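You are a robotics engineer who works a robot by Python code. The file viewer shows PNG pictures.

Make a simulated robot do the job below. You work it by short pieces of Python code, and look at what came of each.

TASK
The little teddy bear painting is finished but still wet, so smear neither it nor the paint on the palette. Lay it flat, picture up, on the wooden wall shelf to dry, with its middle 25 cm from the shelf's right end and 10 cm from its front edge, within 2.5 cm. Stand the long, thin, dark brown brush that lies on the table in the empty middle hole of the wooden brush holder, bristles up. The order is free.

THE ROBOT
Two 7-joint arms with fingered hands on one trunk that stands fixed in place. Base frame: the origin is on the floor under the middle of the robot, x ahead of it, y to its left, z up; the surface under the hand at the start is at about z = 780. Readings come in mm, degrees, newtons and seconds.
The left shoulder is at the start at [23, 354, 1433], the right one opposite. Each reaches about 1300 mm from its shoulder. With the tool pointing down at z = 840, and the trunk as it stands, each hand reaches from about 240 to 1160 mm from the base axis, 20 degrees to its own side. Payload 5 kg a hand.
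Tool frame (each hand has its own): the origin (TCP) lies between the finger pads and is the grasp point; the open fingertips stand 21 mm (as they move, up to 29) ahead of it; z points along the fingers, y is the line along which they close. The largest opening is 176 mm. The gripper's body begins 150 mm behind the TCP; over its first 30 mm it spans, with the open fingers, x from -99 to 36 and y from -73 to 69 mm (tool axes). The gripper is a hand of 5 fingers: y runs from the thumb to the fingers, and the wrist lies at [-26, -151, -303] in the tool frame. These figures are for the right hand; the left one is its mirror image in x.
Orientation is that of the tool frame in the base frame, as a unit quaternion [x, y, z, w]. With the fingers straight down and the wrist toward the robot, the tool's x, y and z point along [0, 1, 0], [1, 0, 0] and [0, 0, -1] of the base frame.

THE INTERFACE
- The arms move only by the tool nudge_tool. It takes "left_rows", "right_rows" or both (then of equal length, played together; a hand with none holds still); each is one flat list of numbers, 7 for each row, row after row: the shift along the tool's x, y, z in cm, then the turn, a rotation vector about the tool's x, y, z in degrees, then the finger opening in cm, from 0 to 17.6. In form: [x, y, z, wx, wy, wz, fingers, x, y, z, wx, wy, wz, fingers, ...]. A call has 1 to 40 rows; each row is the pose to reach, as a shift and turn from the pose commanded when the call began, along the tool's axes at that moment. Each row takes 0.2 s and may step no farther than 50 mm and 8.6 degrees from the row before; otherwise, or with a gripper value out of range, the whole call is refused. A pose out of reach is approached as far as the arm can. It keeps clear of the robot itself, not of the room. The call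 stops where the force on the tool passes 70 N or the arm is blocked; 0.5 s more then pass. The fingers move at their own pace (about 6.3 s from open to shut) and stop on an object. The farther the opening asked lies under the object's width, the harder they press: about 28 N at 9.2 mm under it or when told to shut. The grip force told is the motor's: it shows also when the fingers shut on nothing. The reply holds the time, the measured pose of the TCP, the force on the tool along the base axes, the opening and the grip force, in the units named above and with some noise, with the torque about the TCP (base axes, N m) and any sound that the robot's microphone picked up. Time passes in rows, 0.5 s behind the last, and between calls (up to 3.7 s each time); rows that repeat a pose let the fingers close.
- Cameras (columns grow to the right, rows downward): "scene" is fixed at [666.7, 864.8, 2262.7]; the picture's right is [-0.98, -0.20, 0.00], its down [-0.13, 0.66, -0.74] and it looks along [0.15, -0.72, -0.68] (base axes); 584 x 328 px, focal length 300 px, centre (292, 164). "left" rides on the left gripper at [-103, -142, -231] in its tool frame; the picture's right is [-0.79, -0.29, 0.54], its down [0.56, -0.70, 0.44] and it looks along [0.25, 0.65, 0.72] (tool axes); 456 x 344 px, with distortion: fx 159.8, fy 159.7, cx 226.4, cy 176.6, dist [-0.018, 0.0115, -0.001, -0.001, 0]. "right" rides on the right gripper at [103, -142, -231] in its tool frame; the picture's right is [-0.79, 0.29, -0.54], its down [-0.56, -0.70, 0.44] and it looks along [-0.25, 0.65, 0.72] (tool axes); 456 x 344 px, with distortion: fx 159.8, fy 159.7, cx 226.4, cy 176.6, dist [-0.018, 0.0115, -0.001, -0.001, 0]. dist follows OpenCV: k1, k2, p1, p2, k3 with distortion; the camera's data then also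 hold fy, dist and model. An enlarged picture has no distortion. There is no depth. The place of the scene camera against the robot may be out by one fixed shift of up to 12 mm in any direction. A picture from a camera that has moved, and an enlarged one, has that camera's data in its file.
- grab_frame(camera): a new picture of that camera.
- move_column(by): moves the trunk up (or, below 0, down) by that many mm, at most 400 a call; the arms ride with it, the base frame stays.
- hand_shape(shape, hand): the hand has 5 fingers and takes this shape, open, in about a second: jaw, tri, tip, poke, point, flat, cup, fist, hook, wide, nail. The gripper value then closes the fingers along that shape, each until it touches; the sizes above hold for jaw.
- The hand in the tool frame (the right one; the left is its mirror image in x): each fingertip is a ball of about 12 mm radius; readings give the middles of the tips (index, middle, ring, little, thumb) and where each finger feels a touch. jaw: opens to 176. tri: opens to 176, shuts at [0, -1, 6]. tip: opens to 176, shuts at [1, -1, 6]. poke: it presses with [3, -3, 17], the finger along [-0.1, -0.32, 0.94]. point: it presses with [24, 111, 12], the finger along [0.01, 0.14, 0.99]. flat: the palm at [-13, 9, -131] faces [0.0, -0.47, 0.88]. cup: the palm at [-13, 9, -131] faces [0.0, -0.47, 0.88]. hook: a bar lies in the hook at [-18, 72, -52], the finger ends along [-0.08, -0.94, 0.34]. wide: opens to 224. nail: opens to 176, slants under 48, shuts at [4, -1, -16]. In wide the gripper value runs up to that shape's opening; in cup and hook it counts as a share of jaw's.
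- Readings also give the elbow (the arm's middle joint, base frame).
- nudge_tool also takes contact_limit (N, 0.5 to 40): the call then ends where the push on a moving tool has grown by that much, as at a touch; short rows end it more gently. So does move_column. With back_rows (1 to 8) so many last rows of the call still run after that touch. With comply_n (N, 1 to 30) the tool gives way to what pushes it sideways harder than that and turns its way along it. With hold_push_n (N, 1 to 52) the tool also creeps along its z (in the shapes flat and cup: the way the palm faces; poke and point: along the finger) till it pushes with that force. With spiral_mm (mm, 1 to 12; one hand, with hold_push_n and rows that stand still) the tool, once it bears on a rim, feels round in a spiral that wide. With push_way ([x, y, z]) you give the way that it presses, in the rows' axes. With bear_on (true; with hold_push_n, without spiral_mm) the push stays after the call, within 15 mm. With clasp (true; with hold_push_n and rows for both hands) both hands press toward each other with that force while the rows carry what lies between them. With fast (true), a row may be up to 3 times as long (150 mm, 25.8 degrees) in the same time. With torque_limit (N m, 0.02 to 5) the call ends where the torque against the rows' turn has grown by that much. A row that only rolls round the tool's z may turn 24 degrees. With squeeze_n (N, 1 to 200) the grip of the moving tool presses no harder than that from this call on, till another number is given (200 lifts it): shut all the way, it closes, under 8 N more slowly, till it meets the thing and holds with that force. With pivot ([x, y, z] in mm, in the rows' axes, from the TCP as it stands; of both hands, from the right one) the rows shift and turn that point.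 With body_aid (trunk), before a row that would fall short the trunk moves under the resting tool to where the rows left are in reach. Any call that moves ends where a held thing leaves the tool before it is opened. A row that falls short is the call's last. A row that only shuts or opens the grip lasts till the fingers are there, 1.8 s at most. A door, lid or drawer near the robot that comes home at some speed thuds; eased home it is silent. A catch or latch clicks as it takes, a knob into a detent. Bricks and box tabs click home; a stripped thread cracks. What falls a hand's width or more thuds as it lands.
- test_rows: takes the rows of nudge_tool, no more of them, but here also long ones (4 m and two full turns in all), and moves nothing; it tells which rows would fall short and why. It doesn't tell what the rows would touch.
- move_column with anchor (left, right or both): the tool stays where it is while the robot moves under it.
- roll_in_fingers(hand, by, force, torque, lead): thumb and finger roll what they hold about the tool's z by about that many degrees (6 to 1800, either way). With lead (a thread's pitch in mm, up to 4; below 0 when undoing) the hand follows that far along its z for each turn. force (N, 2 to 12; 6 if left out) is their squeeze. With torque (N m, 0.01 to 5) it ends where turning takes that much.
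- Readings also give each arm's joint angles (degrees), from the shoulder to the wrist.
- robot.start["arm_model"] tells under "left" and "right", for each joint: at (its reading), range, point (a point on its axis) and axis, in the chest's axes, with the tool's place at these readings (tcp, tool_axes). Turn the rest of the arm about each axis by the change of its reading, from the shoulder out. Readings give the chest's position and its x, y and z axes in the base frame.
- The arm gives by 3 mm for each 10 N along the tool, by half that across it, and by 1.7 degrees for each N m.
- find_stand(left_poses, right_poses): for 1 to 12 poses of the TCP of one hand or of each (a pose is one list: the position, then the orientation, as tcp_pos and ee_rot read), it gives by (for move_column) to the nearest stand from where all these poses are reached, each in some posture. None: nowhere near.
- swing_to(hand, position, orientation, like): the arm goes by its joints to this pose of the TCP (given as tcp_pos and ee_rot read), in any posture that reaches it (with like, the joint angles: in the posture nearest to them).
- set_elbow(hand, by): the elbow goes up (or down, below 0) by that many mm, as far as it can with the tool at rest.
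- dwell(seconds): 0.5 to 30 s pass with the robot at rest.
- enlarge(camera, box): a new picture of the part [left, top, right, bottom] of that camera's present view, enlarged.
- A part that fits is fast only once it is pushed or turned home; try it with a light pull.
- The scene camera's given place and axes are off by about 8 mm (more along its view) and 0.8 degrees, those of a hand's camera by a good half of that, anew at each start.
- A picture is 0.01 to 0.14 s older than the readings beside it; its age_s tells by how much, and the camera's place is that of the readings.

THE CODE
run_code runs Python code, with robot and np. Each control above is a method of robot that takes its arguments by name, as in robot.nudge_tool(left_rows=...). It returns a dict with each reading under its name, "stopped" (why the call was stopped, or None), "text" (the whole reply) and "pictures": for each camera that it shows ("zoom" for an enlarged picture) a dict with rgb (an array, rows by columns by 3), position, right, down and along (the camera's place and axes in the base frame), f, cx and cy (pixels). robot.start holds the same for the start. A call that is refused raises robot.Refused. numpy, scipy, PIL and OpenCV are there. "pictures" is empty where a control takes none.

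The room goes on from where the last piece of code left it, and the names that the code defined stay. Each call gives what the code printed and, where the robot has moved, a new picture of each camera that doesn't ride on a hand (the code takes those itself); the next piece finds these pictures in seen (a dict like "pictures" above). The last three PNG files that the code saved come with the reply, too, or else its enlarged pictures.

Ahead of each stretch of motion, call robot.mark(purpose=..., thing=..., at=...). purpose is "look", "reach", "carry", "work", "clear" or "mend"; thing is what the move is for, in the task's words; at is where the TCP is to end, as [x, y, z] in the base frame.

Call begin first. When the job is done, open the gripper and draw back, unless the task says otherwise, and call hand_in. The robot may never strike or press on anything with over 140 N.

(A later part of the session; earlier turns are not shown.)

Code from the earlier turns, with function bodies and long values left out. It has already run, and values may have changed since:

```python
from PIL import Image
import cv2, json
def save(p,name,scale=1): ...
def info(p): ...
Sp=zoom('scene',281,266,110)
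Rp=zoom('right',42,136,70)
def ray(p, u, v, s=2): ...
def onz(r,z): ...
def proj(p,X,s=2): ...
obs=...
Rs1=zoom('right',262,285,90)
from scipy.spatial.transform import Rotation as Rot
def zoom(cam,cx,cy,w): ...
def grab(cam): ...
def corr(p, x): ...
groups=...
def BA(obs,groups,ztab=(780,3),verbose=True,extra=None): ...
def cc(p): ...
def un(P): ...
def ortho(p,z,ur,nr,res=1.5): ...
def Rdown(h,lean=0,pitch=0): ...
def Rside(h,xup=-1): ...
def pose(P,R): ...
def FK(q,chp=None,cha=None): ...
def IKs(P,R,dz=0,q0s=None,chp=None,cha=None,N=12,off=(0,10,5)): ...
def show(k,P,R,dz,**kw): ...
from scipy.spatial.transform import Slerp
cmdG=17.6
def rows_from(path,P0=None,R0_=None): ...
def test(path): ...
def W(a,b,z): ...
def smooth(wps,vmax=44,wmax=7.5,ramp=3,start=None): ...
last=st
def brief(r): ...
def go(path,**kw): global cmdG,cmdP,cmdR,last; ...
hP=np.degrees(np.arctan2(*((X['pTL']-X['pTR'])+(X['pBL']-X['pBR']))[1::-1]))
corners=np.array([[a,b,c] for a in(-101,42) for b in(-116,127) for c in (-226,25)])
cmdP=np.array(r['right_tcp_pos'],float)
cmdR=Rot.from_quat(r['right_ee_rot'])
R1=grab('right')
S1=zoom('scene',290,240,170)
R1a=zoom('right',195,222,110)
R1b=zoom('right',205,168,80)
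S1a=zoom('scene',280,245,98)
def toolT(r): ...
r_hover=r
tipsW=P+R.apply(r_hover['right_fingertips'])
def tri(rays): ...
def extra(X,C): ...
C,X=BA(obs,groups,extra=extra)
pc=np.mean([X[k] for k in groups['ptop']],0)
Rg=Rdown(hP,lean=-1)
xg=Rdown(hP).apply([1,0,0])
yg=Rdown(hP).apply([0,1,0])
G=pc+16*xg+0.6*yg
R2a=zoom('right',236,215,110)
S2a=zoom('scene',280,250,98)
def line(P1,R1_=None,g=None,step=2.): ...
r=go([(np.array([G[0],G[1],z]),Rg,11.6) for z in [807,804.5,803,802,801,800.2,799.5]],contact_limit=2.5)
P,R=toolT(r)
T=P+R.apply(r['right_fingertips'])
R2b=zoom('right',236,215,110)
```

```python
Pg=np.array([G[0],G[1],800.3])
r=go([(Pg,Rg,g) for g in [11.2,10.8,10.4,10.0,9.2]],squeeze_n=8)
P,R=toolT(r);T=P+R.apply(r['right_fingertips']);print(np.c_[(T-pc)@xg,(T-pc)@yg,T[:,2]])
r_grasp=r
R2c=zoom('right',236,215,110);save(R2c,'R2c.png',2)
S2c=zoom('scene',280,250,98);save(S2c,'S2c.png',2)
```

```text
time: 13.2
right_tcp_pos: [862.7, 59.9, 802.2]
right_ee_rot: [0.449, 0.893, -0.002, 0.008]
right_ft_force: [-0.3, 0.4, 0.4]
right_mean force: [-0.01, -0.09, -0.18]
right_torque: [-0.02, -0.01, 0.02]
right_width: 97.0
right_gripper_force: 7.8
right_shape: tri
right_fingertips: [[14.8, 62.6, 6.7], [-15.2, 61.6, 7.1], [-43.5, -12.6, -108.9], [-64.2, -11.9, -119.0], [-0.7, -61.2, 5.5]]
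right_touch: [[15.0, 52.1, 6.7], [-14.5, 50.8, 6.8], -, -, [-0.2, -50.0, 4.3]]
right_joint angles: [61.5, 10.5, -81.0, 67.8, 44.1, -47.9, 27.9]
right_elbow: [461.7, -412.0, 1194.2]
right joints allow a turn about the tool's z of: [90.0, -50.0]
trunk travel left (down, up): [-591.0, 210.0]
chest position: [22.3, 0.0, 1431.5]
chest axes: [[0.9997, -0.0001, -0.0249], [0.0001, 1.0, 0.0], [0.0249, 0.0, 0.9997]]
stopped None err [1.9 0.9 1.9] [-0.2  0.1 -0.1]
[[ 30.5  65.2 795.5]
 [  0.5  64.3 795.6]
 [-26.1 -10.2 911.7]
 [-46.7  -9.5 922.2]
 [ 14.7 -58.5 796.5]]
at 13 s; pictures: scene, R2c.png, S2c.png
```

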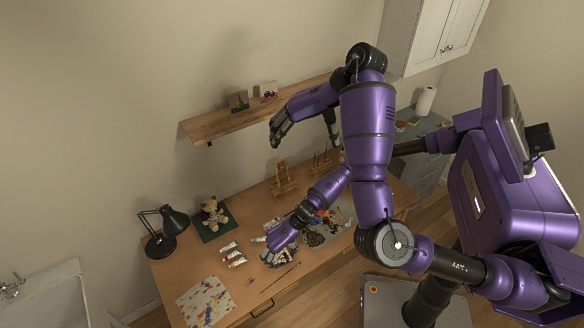

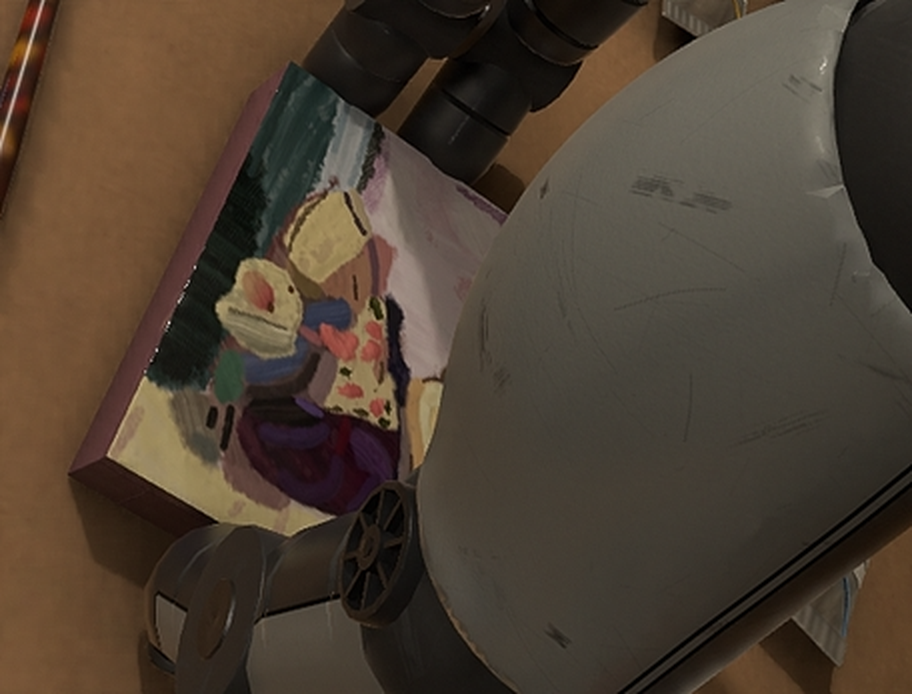

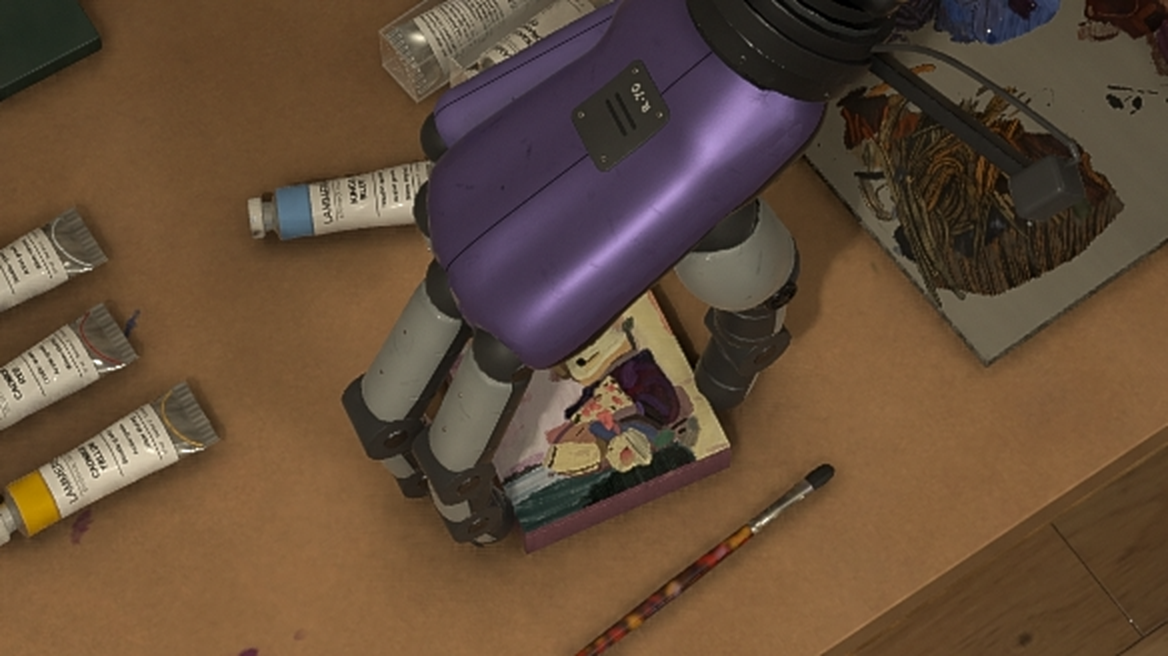

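```python
zs=np.mean([X[k][2] for k in groups['shelf']])
FR=onz(ray(cc(Rs1),338,668),zs);BR=onz(ray(cc(Rs1),777,220),zs)
u=FR-X['shFL'];print(np.linalg.norm(u));u[2]=0;u/=np.linalg.norm(u);n=np.array([-u[1],u[0],0])
goal=FR-250*u+100*n;print(zs,un(FR),un(BR),'goal',goal,un(goal))
hS=np.degrees(np.arctan2(-u[1],-u[0]));Rs_=Rdown(hS,lean=-1)
Gs=goal-15.5*n;Gs[2]=zs+20.5;print(hS,Gs,un(Gs))
robot.mark(purpose='carry',thing='little teddy bear painting',at=[float(a) for a in Gs])
r=go([(Pg+[0,0,d],Rg,9.2) for d in [3,9,18,28,36]])
R3=zoom('right',236,215,110);save(R3,'R3.png',2)
```

```text
1096.2963542389177
1431.4143008859294 [ 247.1  945.5 1431.4] [ 247.1 1143.4 1431.4] goal [ 741.  -737.6 1431.4] [  -2.9 1045.5 1431.4]
44.97728569397933 [ 730.1 -726.6 1451.9] [  -2.9 1030.  1451.9]
time: 14.7
right_tcp_pos: [861.5, 60.0, 838.1]
right_ee_rot: [0.449, 0.893, -0.002, 0.009]
right_ft_force: [-0.7, 0.7, -0.7]
right_torque: [-0.01, 0.1, -0.01]
right_width: 97.0
right_gripper_force: 7.6
right_shape: tri
right_fingertips: [[14.8, 62.6, 6.7], [-15.2, 61.6, 7.1], [-43.9, -7.1, -114.4], [-65.1, -9.4, -124.1], [-0.7, -61.2, 5.5]]
right_touch: [[15.5, 52.0, 6.8], [-15.3, 51.7, 6.9], -, -, [0.3, -49.7, 5.2]]
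right_joint angles: [62.9, 11.6, -79.8, 71.0, 44.7, -51.0, 28.3]
right_elbow: [464.2, -422.2, 1209.3]
right joints allow a turn about the tool's z of: [90.0, -60.0]
trunk travel left (down, up): [-591.0, 210.0]
chest position: [22.2, 0.0, 1431.5]
chest axes: [[0.9997, -0.0001, -0.0249], [0.0001, 1.0, 0.0], [0.0249, 0.0, 0.9997]]
stopped None err [0.7 1.  1.8] [-0.3 -0.  -0.1]
at 15 s; pictures: scene, R3.png
```

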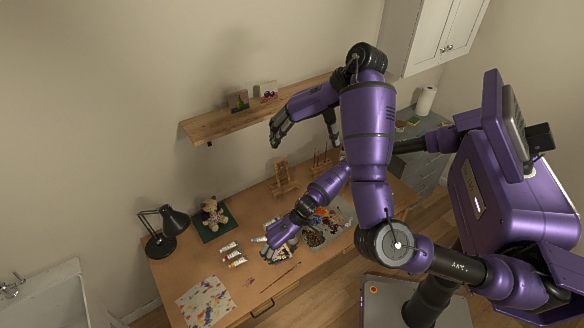

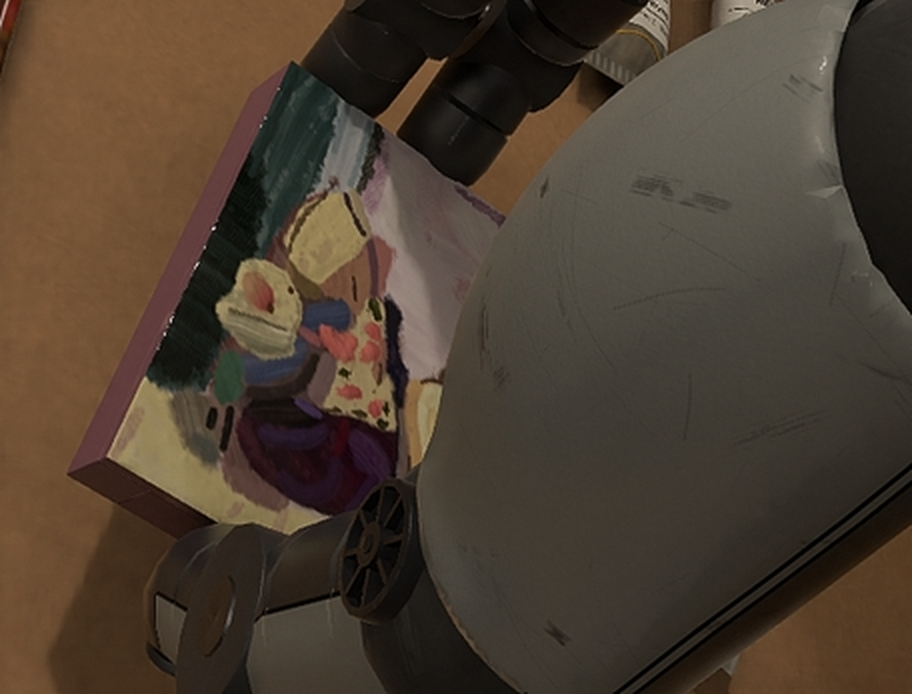

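```python
print(un(cmdP))
path=smooth([(W(-610,580,950),Rdown(hP+0.5,-1),9.2),(W(-270,700,1300),Rdown(41,-1),9.2),(W(-70,800,1478),Rdown(44.5,-1),9.2),(W(-5,940,1497),Rs_,9.2)],vmax=40,ramp=4)
print(len(path),test(path+[(W(-3,1030,1475),Rs_,9.2),(W(-3,1030,1448),Rs_,9.2)]))
q=np.array(last['right_joint angles'])
for P,R,g in path[::3]+[(W(-3,1030,1475),Rs_,9.2),(W(-3,1030,1448),Rs_,9.2)]:
    e,m,q,el=IKs(P,R,q0s=[q])[0];print(un(P),'%.1f %.1f'%(e,m),q,un(el))
```

```text
[-650.6  566.8  836.3]
31 every row is in reach
right fingertips at the last pose, as now bent (base frame): [[763.0, -672.0, 1441.0], [784.0, -693.0, 1442.0], [754.0, -761.0, 1563.0], [767.0, -777.0, 1574.0], [686.0, -770.0, 1443.0]]
[-648.3  567.5  844.7] 0.0 35.2 [ 66.2  12.2 -84.6  69.9  49.3 -48.7  29.3] [ -36.1  635.  1231. ]
[-624.1  575.3  918.6] 0.0 39.9 [ 70.1  16.9 -83.3  78.7  51.9 -54.   30.7] [ -11.2  668.2 1265.5]
[-566.6  594.2 1018.7] 0.0 48.0 [ 74.1  25.  -79.2  90.8  56.5 -61.4  30.4] [  42.5  710.1 1306.1]
[-490.3  619.4 1104.1] 0.0 42.8 [ 79.5  34.5 -77.7 101.2  63.8 -65.1  29.4] [ 113.7  745.3 1356.6]
[-406.1  648.2 1180.7] 0.0 35.1 [ 84.4  44.5 -75.4 108.9  72.7 -67.8  25.8] [ 196.   763.6 1400.4]
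[-320.4  679.8 1254.3] 0.0 30.9 [ 90.8  54.4 -74.3 113.1  83.4 -69.7  19.5] [ 281.7  763.9 1443.2]
[-238.1  712.6 1331.3] 0.0 30.9 [ 97.9  62.6 -73.3 113.1  94.6 -73.6  11.1] [ 355.3  749.6 1475.7]
[-157.9  744.  1411. ] 0.0 34.7 [108.4  68.7 -76.1 109.3 105.3 -79.2   1.7] [ 412.6  727.8 1506.2]
[ -75.5  794.6 1475.7] 0.0 30.1 [123.9  72.9 -87.3 100.9 114.  -84.9 -10. ] [ 457.8  702.3 1533.6]
[ -21.1  890.5 1494.8] 0.0 27.1 [133.2  72.2 -99.6  86.4 117.8 -87.9 -24.5] [ 463.3  694.1 1554.3]
[  -5.  940. 1497.] 0.0 26.2 [ 134.8   70.1 -103.9   77.9  119.3  -88.8  -31.6] [ 451.3  696.4 1567.6]
[  -3. 1030. 1475.] 0.0 26.8 [ 131.1   64.1 -107.8   61.3  122.5  -88.2  -44. ] [ 402.2  711.7 1586. ]
[  -3. 1030. 1448.] 0.0 28.4 [ 128.7   66.  -106.2   64.1  121.3  -86.6  -43.6] [ 412.3  713.3 1569.1]
at 15 s; pictures: scene
```

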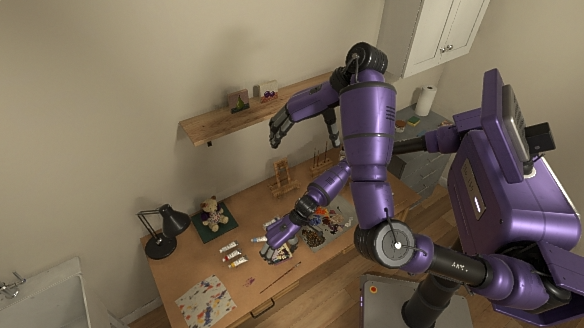

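```python
Sc=zoom('scene',430,85,300);save(Sc,'Sc.png',2)
Sc2=zoom('scene',430,140,200);save(Sc2,'Sc2.png',2)
```

```text
at 15 s; pictures: Sc.png, Sc2.png
```

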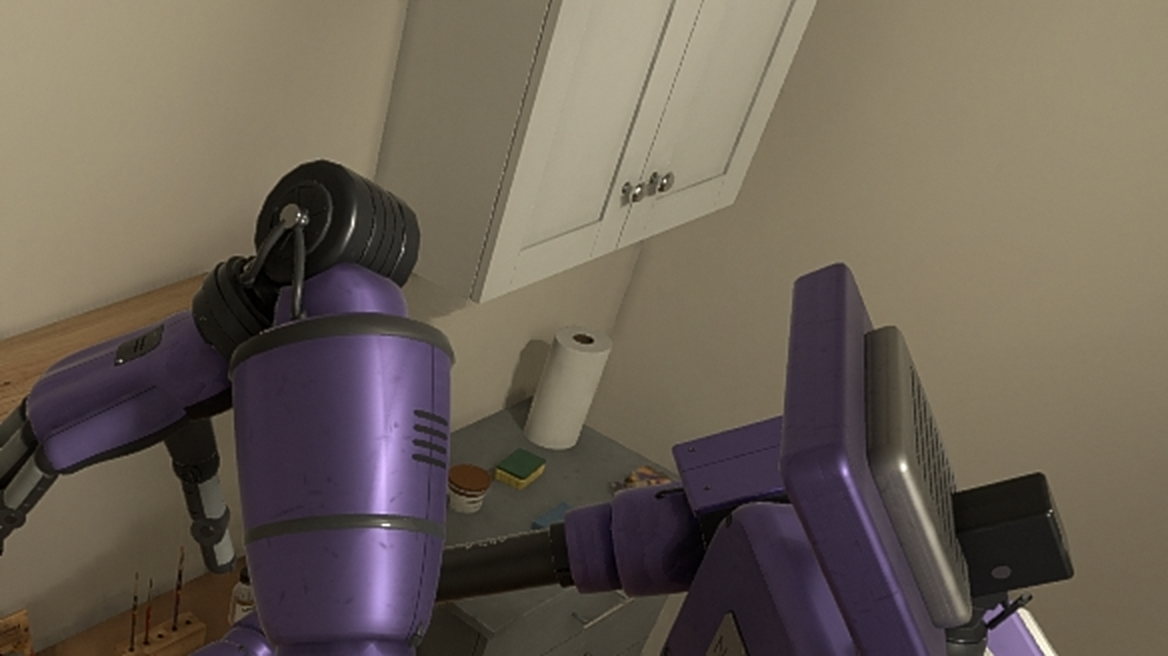

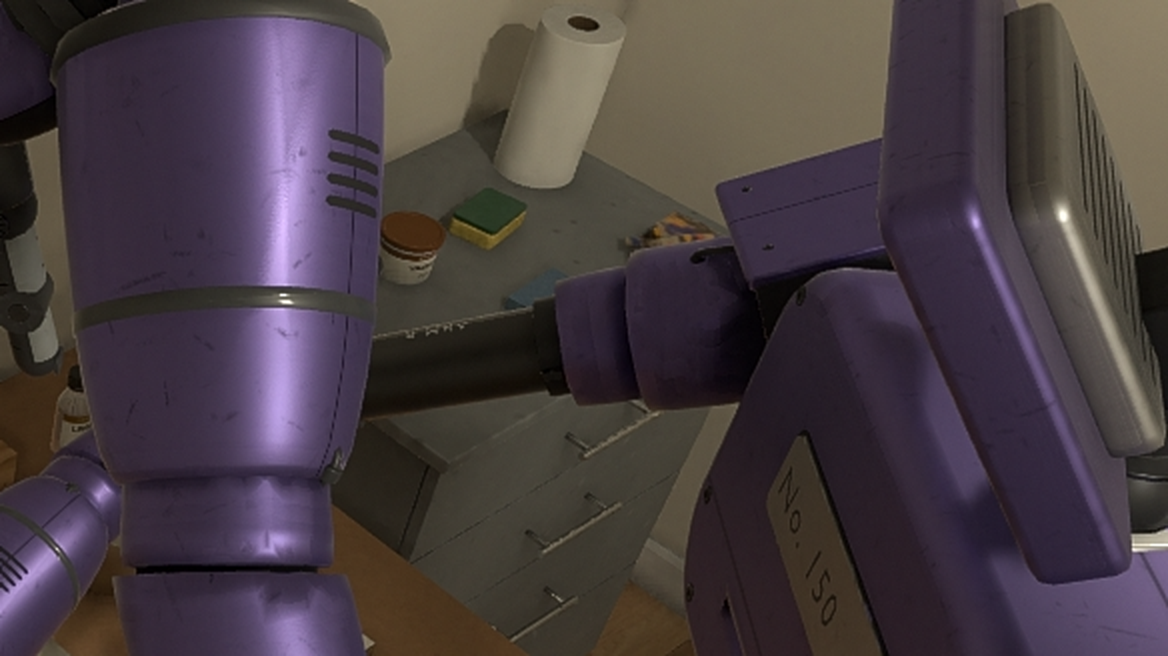

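```python
def onplane(r,nrm,d0):
    o,d=r;return o+d*(d0-o@nrm)/(d@nrm)
a=onplane(ray(cc(Sc),377,170),n,1143);b=onplane(ray(cc(Sc),407,3),n,1143);print(un(a),un(b))
c=onplane(ray(cc(Sc),481,302),u,a@u);print(un(c),un(onplane(ray(cc(Sc),561,1),u,a@u)))
print(un(onz(ray(cc(Sc),735,203),c[2])))
```

```text
[ 465.6 1143.  1515.9] [ 459.9 1143.  1767.1]
[ 465.6  883.8 1390.7] [ 465.6  888.6 1823.9]
[1153.8  882.4 1390.7]
at 15 s; pictures: none, as the robot has not moved
```

```python
r=go(path)
R4=grab('right');save(R4,'R4.png',2)
R4a=zoom('right',236,215,110);save(R4a,'R4a.png',2)
S4=zoom('scene',330,60,200);save(S4,'S4.png',2)
print(un(np.array(r['right_elbow'])))
```

```text
time: 21.3
right_tcp_pos: [666.5, -660.4, 1498.3]
right_ee_rot: [0.382, 0.924, -0.001, 0.006]
right_ft_force: [-0.9, 0.0, -0.8]
right_torque: [-0.02, 0.0, -0.06]
right_width: 97.0
right_gripper_force: 8.1
right_shape: tri
right_fingertips: [[14.8, 62.6, 6.7], [-15.2, 61.6, 7.1], [-43.9, -7.1, -114.4], [-65.1, -9.4, -124.1], [1.5, -62.0, 4.6]]
right_touch: [[14.9, 52.3, 7.7], [-14.7, 50.7, 7.6], -, -, [0.8, -49.4, 5.5]]
right_joint angles: [96.1, 68.6, -48.4, 81.3, 103.4, -102.6, -24.4]
right_elbow: [227.7, -811.4, 1476.6]
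right joints allow a turn about the tool's z of: [160.0, -40.0]
trunk travel left (down, up): [-591.0, 210.0]
chest position: [22.0, -0.2, 1432.4]
chest axes: [[0.9997, 0.0, -0.0246], [0.0, 1.0, 0.0001], [0.0246, -0.0001, 0.9997]]
stopped None err [-1.5  1.   1.3] [-0.2  0.3 -0.1]
[ 412.4  734.9 1476.6]
at 21 s; pictures: scene, R4.png, R4a.png, S4.png
```

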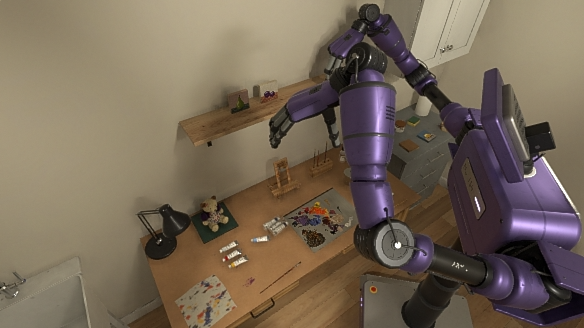

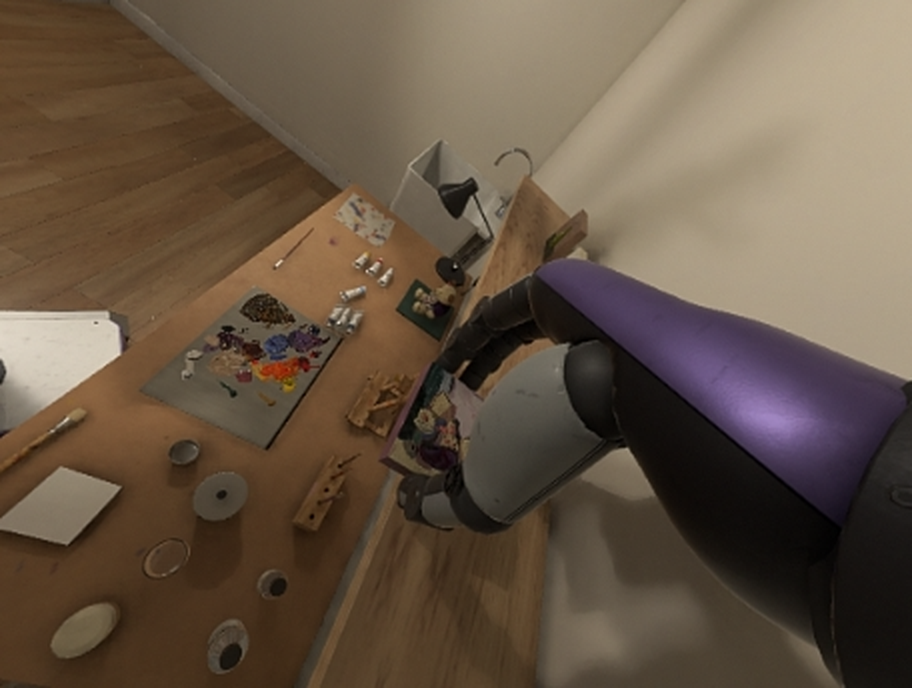

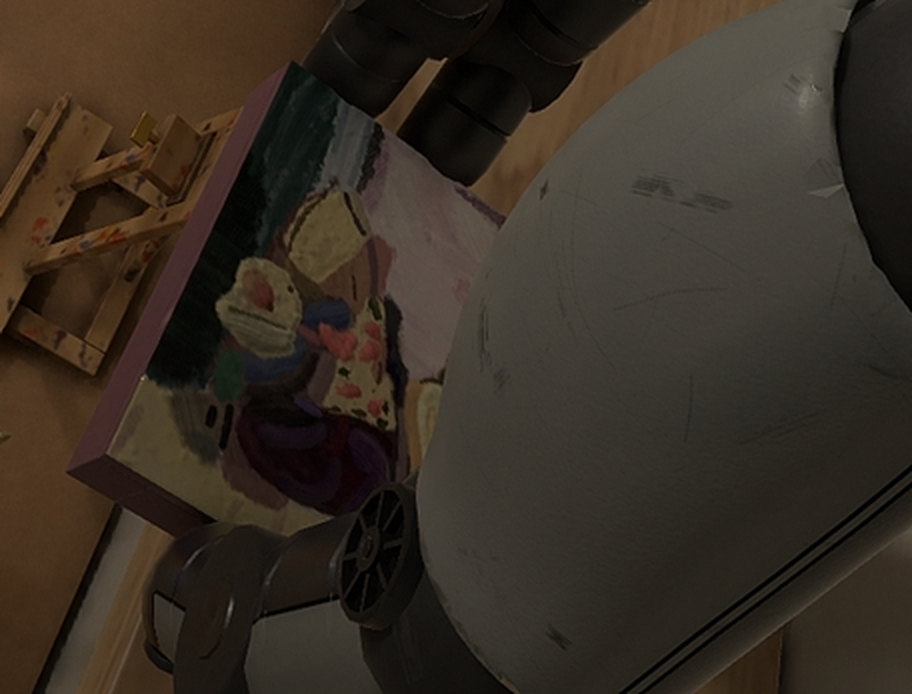

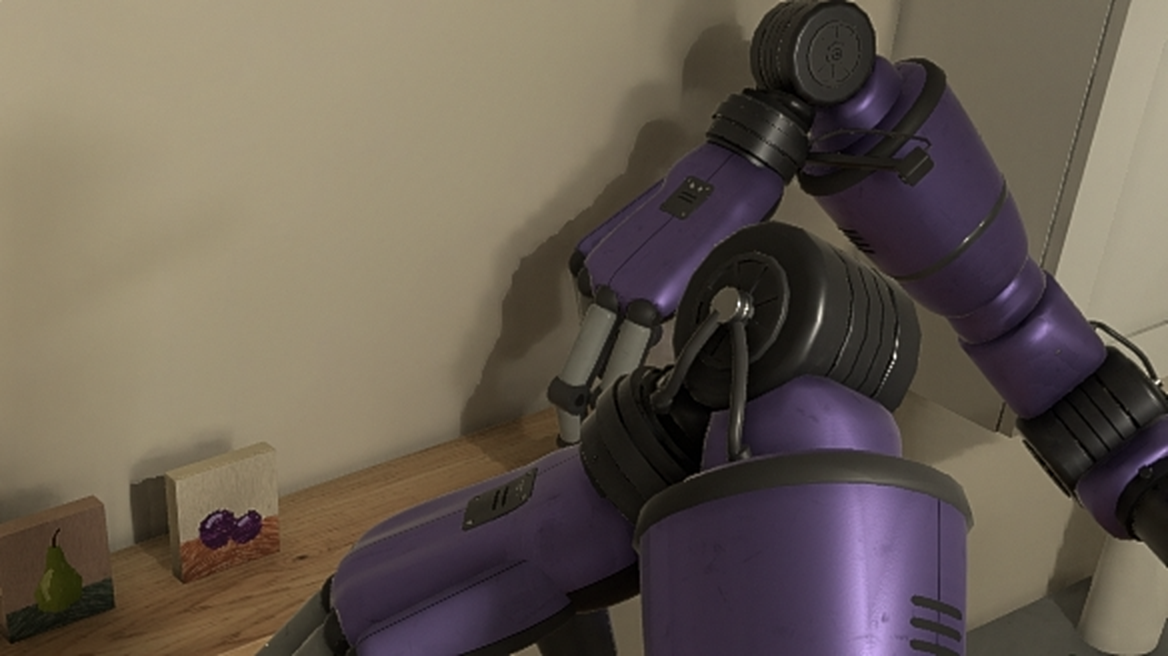

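```python
R4h=zoom('right',163,246,60);save(R4h,'R4h.png',2)
R4s=zoom('right',220,290,140)
def draw(p,name,lines=[],pts=[],s=2,gain=1.0):
    im=np.array(Image.fromarray(np.asarray(p['rgb']).astype(np.uint8)).resize((p['rgb'].shape[1]*s,p['rgb'].shape[0]*s),Image.LANCZOS));q=cc(p)
    im=np.clip(im*gain,0,255).astype(np.uint8)
    for a,b in lines:
        pp=np.array([proj(q,a+(b-a)*t,s) for t in np.linspace(0,1,20)])
        cv2.polylines(im,[np.round(pp*8).astype(np.int32)],False,(0,255,0),1,cv2.LINE_AA,3)
    for a in pts:
        c=np.round(proj(q,a,s)).astype(int);cv2.drawMarker(im,(int(c[0]),int(c[1])),(0,255,255),cv2.MARKER_CROSS,9,1)
    Image.fromarray(im).save(name)
draw(R4s,'R4s.png',[(FR,FR-400*u),(BR,BR-400*u),(FR,BR)],[goal],gain=1.5)
for k in ['h1','h2','h3','h4','h5','t1','t2','t4']: print(k,proj(cc(R4h),X[k]))
# painting corners in the tool frame
P,R=toolT(r);zt=R.apply([0,0,1])
cs=[R.inv().apply(onz(ray(cc(R4a),*px),P[2]-2.0)-P) for px in [(107,456),(291,61)]];print(cs)
r_shelf=r
```

```text
h1 [557.  144.5]
h2 [508.3 231.7]
h3 [457.9 324.5]
h4 [403.6 422.7]
h5 [347.3 525. ]
t1 [741.6  31.9]
t2 [654.9 153. ]
t4 [594.2 357. ]
[array([ 35.1, -52.8,   1.4]), array([33.9, 48.6,  1.7])]
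at 21 s; pictures: R4h.png, R4s.png
```

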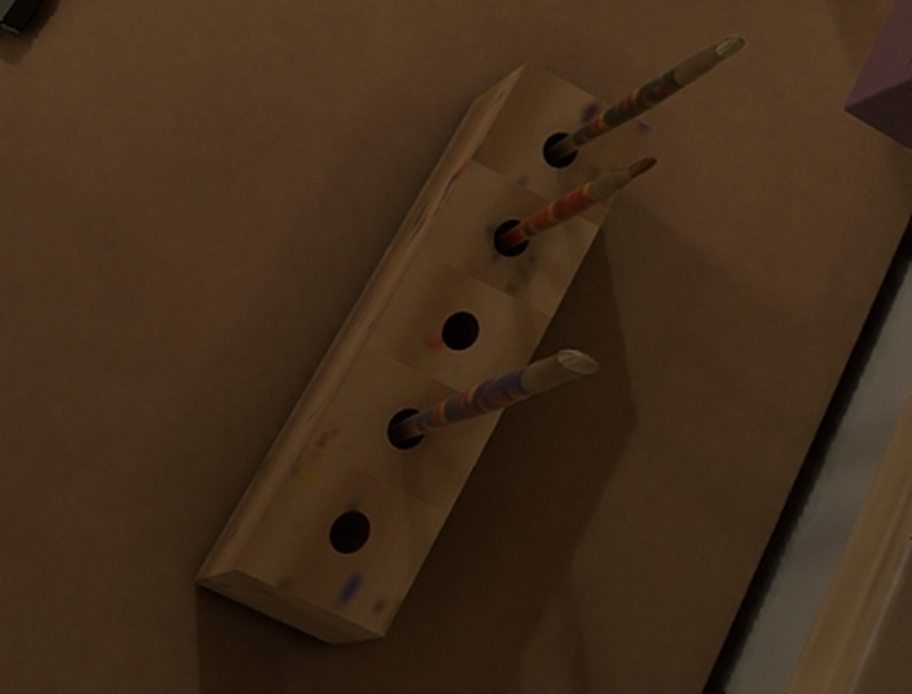

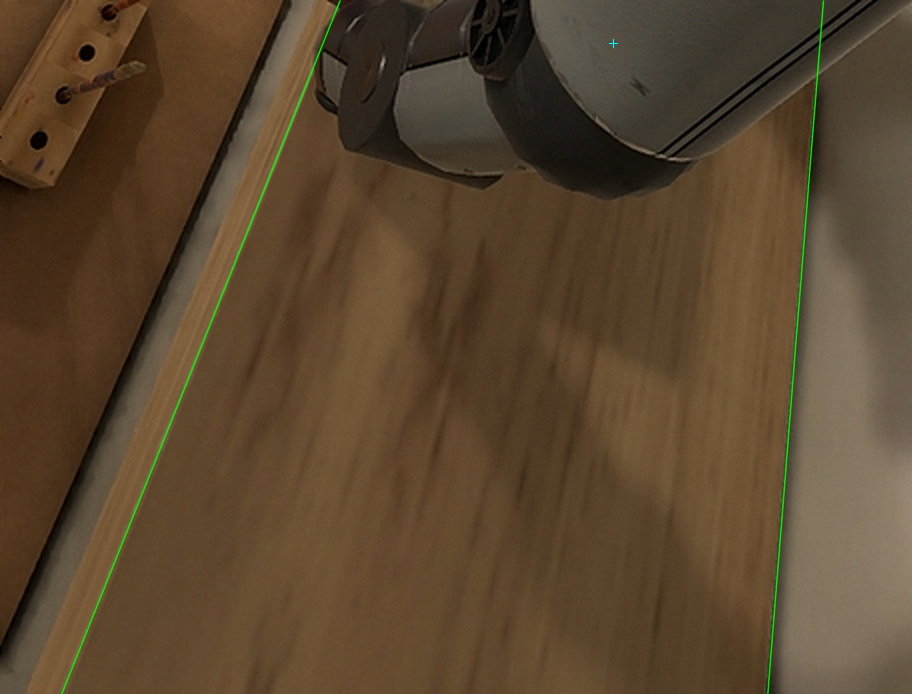

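```python
r=go(smooth([(W(-3.3,1010,1482),Rs_,9.2),(W(-3.3,1030,1459),Rs_,9.2)],vmax=22,ramp=3))
print(un(np.array(r['right_tcp_pos'])))
if not r['stopped'] and np.linalg.norm(r['right_ft_force'])<3:
    r=go([(W(-3.3,1030,z),Rs_,9.2) for z in [1456.5,1454.5,1453,1452,1451,1450,1449,1448.2,1447.5]],contact_limit=2.0)
    print(un(np.array(r['right_tcp_pos'])))
R5a=zoom('right',236,215,110);draw(R5a,'R5a.png',gain=1.6)
S5=zoom('scene',330,60,200);save(S5,'S5.png',2)
```

```text
time: 23.3
right_tcp_pos: [729.9, -727.5, 1458.6]
right_ee_rot: [0.383, 0.924, -0.003, 0.008]
right_ft_force: [0.2, 0.1, -1.4]
right_torque: [0.04, -0.01, 0.0]
right_width: 97.0
right_gripper_force: 8.4
right_shape: tri
right_fingertips: [[14.8, 62.6, 6.7], [-15.2, 61.6, 7.1], [-43.9, -7.1, -114.4], [-65.1, -9.4, -124.1], [1.5, -62.0, 4.6]]
right_touch: [[15.2, 52.2, 6.9], [-15.3, 51.3, 6.8], -, -, [2.0, -48.9, 4.4]]
right_joint angles: [94.9, 64.3, -49.1, 67.4, 98.1, -102.0, -36.3]
right_elbow: [263.8, -792.9, 1475.8]
right joints allow a turn about the tool's z of: [170.0, -30.0]
trunk travel left (down, up): [-591.0, 210.0]
chest position: [22.3, -0.4, 1432.3]
chest axes: [[0.9997, 0.0, -0.0249], [0.0, 1.0, 0.0002], [0.0249, -0.0002, 0.9997]]
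stopped None err [-0.5 -1.2 -0.4] [-0.  0.  0.]
[  -2.1 1030.5 1458.6]
time: 25.2
right_tcp_pos: [729.7, -725.7, 1450.9]
right_ee_rot: [0.383, 0.924, -0.003, 0.01]
right_ft_force: [1.0, -0.8, -0.4]
right_torque: [-0.01, -0.02, -0.04]
right_width: 97.0
right_gripper_force: 8.0
right_shape: tri
right_fingertips: [[14.8, 62.6, 6.7], [-15.2, 61.6, 7.1], [-43.9, -7.1, -114.4], [-65.1, -9.4, -124.1], [1.5, -62.0, 4.6]]
right_touch: [[14.9, 51.8, 7.3], [-15.4, 51.4, 6.0], -, -, [1.0, -50.0, 5.0]]
right_joint angles: [95.1, 65.4, -51.1, 68.3, 99.4, -100.4, -36.4]
right_elbow: [253.4, -797.9, 1474.2]
right joints allow a turn about the tool's z of: [170.0, -30.0]
trunk travel left (down, up): [-591.0, 210.0]
chest position: [22.1, -0.3, 1432.4]
chest axes: [[0.9997, 0.0, -0.0247], [0.0, 1.0, 0.0002], [0.0247, -0.0002, 0.9997]]
stopped in row 7 (right hand): the force on the tool changed by as much as was asked; the commanded pose now lies on the row's line, as far along as the tool got
stopped stopped in row 7 (right hand): the force on the tool changed by as much as was asked; the commanded pose now lies on the row's line, as far along as the tool got err [-0.7  0.6  3.4] [-0.1 -0.2  0. ]
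[  -3.2 1029.1 1450.9]
at 25 s; pictures: scene, R5a.png, S5.png
```

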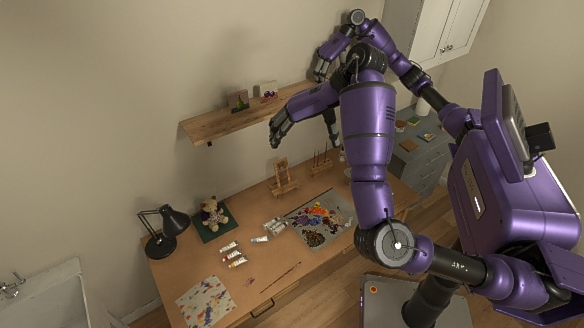

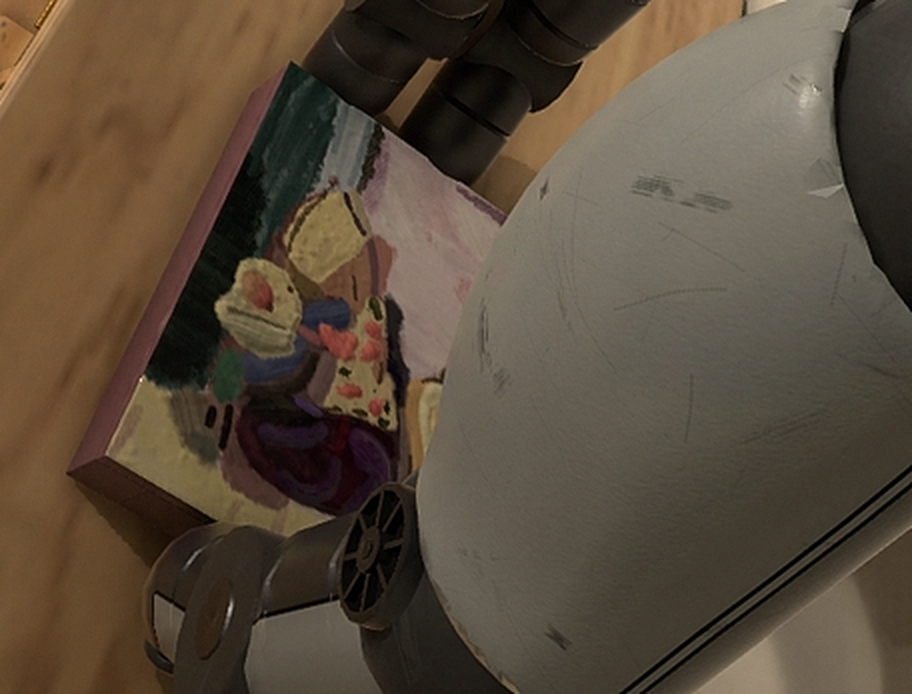

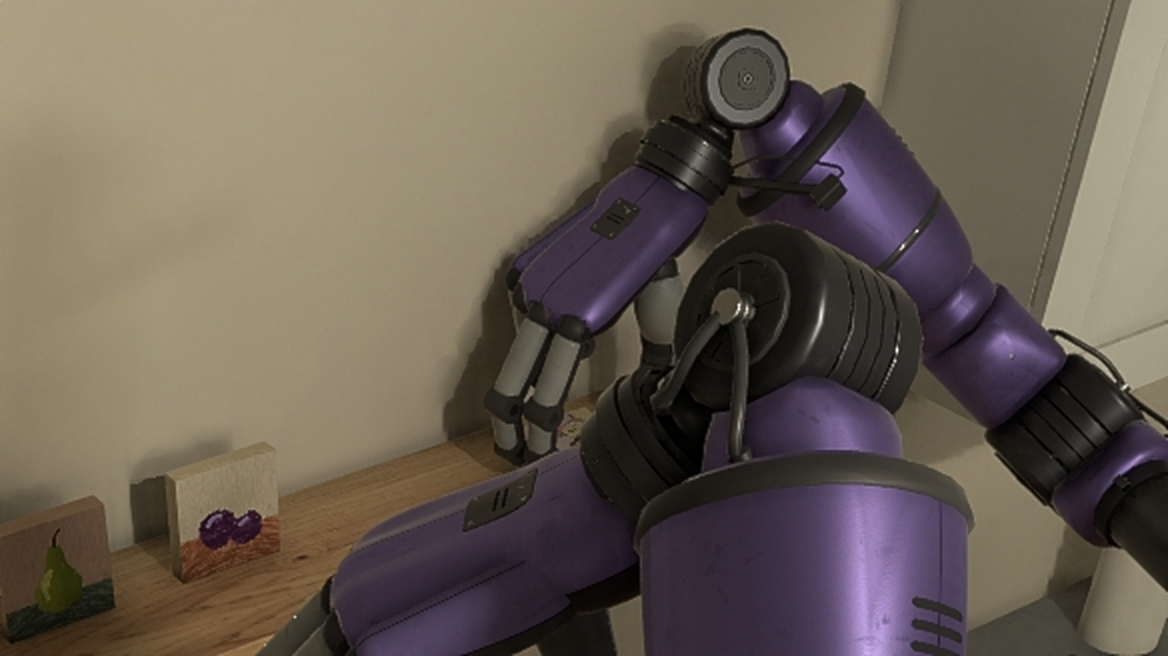

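```python
Pclear=W(-10,935,1512)
robot.mark(purpose='clear',thing='little teddy bear painting',at=[float(a) for a in Pclear])
P0=cmdP.copy();R0c=cmdR
path=[(P0,R0c,12.2)]+smooth([(P0+[0,0,28],R0c,12.2),(W(-3,1005,1503),Rs_,12.2),(Pclear,Rdown(hS-1),12.2)],vmax=30,ramp=2,start=(P0,R0c,12.2))
print(len(path))
r=go(path)
R6=grab('right');save(R6,'R6.png',2)
S6=zoom('scene',330,70,100);save(S6,'S6.png',2)
```

```text
8
time: 28.1
right_tcp_pos: [667.1, -654.0, 1511.3]
right_ee_rot: [0.39, 0.921, 0.0, 0.001]
right_ft_force: [0.0, -0.3, -0.6]
right_torque: [0.08, -0.02, 0.02]
right_width: 120.2
right_gripper_force: 0.0
right_shape: tri
right_fingertips: [[14.6, 73.3, 6.9], [-15.4, 73.5, 6.7], [-43.8, -11.7, -96.9], [-62.5, -14.3, -108.0], [-0.2, -75.3, 4.6]]
right_joint angles: [98.1, 67.2, -49.1, 80.3, 103.0, -103.6, -22.6]
right_elbow: [237.8, -805.1, 1485.0]
right joints allow a turn about the tool's z of: [160.0, -40.0]
trunk travel left (down, up): [-591.0, 210.0]
chest position: [23.9, -0.9, 1433.9]
chest axes: [[0.9997, 0.0, -0.0246], [0.0, 1.0, 0.0001], [0.0246, -0.0001, 0.9997]]
stopped None err [-0.9  0.3 -0.7] [-0.  -0.1 -0.1]
at 28 s; pictures: scene, R6.png, S6.png
```

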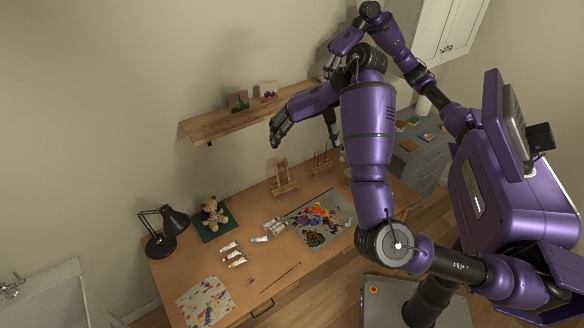

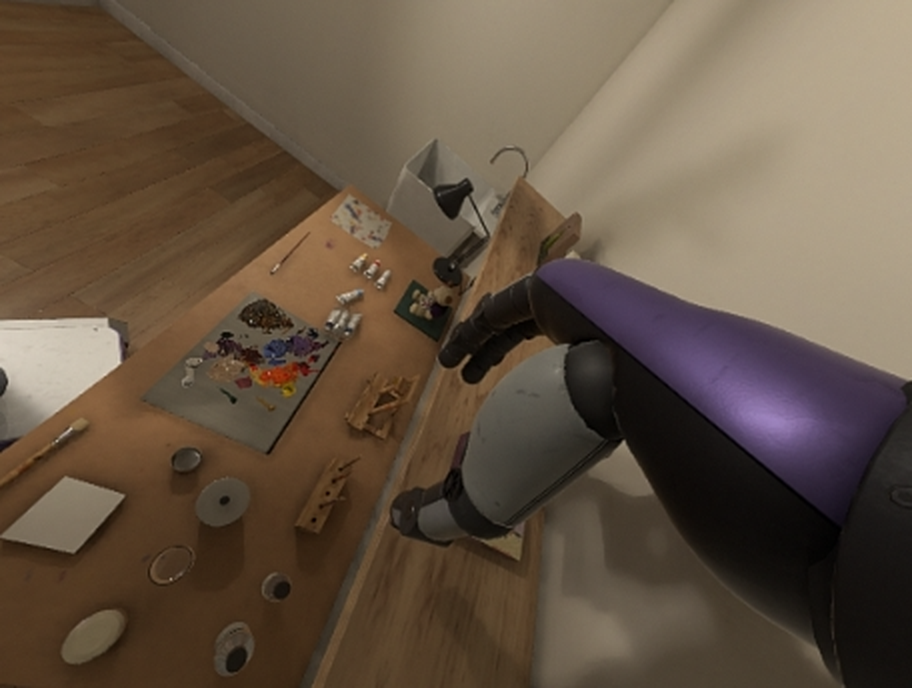

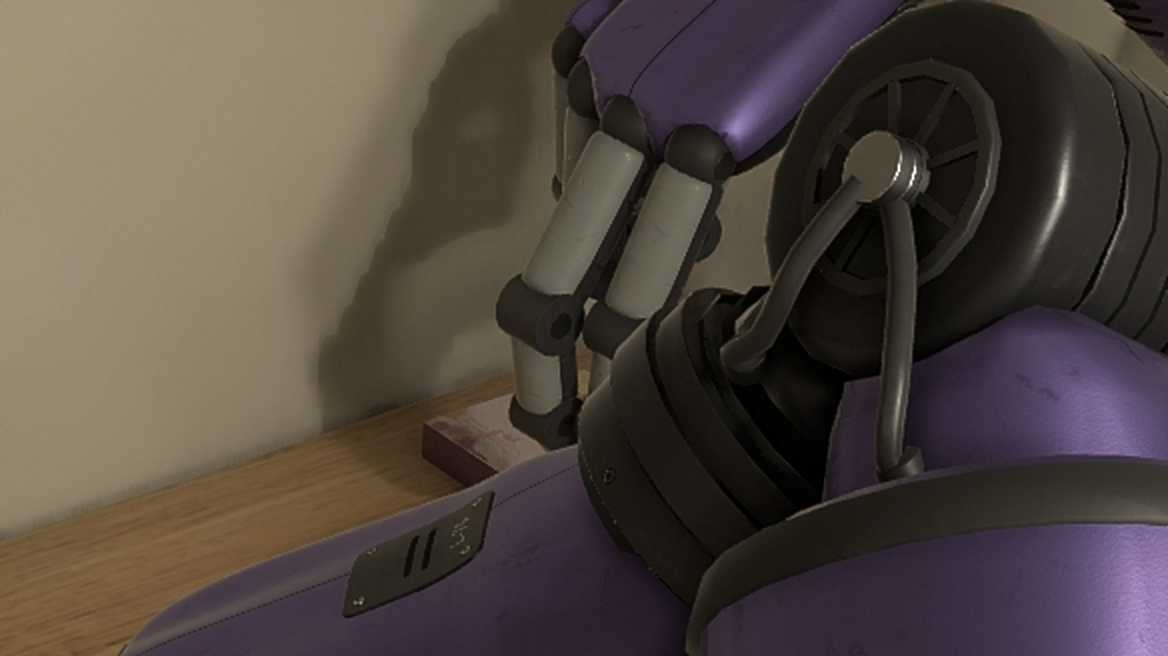

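```python
R6a=zoom('right',235,255,110)
sq=[goal+a*50.8*u+b*50.8*n+[0,0,18] for a,b in [(1,1),(1,-1),(-1,-1),(-1,1)]]
draw(R6a,'R6a.png',[(FR,FR-400*u)],sq,gain=1.5)
print('back-left corner',un(onz(ray(cc(S6),423,421),zs+18))-un(FR))
bd=X['bEnd']-X['bTip'];bd[2]=0;bL=np.linalg.norm(bd);bd/=bL
hB=np.degrees(np.arctan2(bd[1],bd[0]))-90
Bg=X['bEnd']-206*bd;print(bL,hB,Bg,un(Bg))
Rb=Rdown(hB)
pathB=smooth([(W(-70,790,1490),Rdown(33),14.0),(W(-340,620,1220),Rdown(-5),6.0),(np.array([Bg[0],Bg[1],840]),Rb,2.0)],start=(cmdP,cmdR,17.6))
print(len(pathB),test(pathB+[(np.array([Bg[0],Bg[1],776]),Rb,2.0)]))
for P,R,g in pathB[:12]:
    Q=P+R.apply(corners);print(un(P),'max n %.0f min z %.0f'%((Q@n).max(),Q[:,2].min()))
R6j=zoom('right',112,262,110);save(R6j,'R6j.png',2)
```

```text
back-left corner [-300.6  153.    18. ]
269.59826898521436 -40.153009815724374 [795.   99.5 784.2] [-632.7  491.5  784.2]
28 every row is in reach
right fingertips at the last pose, as now bent (base frame): [[858.0, 65.0, 770.0], [838.0, 42.0, 770.0], [755.0, 75.0, 874.0], [741.0, 61.0, 885.0], [735.0, 149.0, 772.0]]
[ -13.4  923.3 1511.8] max n 1028 min z 1487
[ -20.5  900.2 1510.7] max n 1008 min z 1486
[ -32.2  865.8 1507. ] max n 978 min z 1482
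[ -48.2  827.1 1500.1] max n 945 min z 1475
[ -69.   791.3 1490.5] max n 916 min z 1465
[ -95.2  761.8 1475. ] max n 894 min z 1450
[-122.7  738.  1453.1] max n 877 min z 1428
[-150.4  718.1 1427.8] max n 862 min z 1403
[-177.9  701.  1400.3] max n 850 min z 1375
[-205.3  685.8 1371.5] max n 839 min z 1347
[-232.4  671.9 1341.9] max n 828 min z 1317
[-259.4  658.8 1311.8] max n 817 min z 1287
at 28 s; pictures: scene, R6a.png, R6j.png
```

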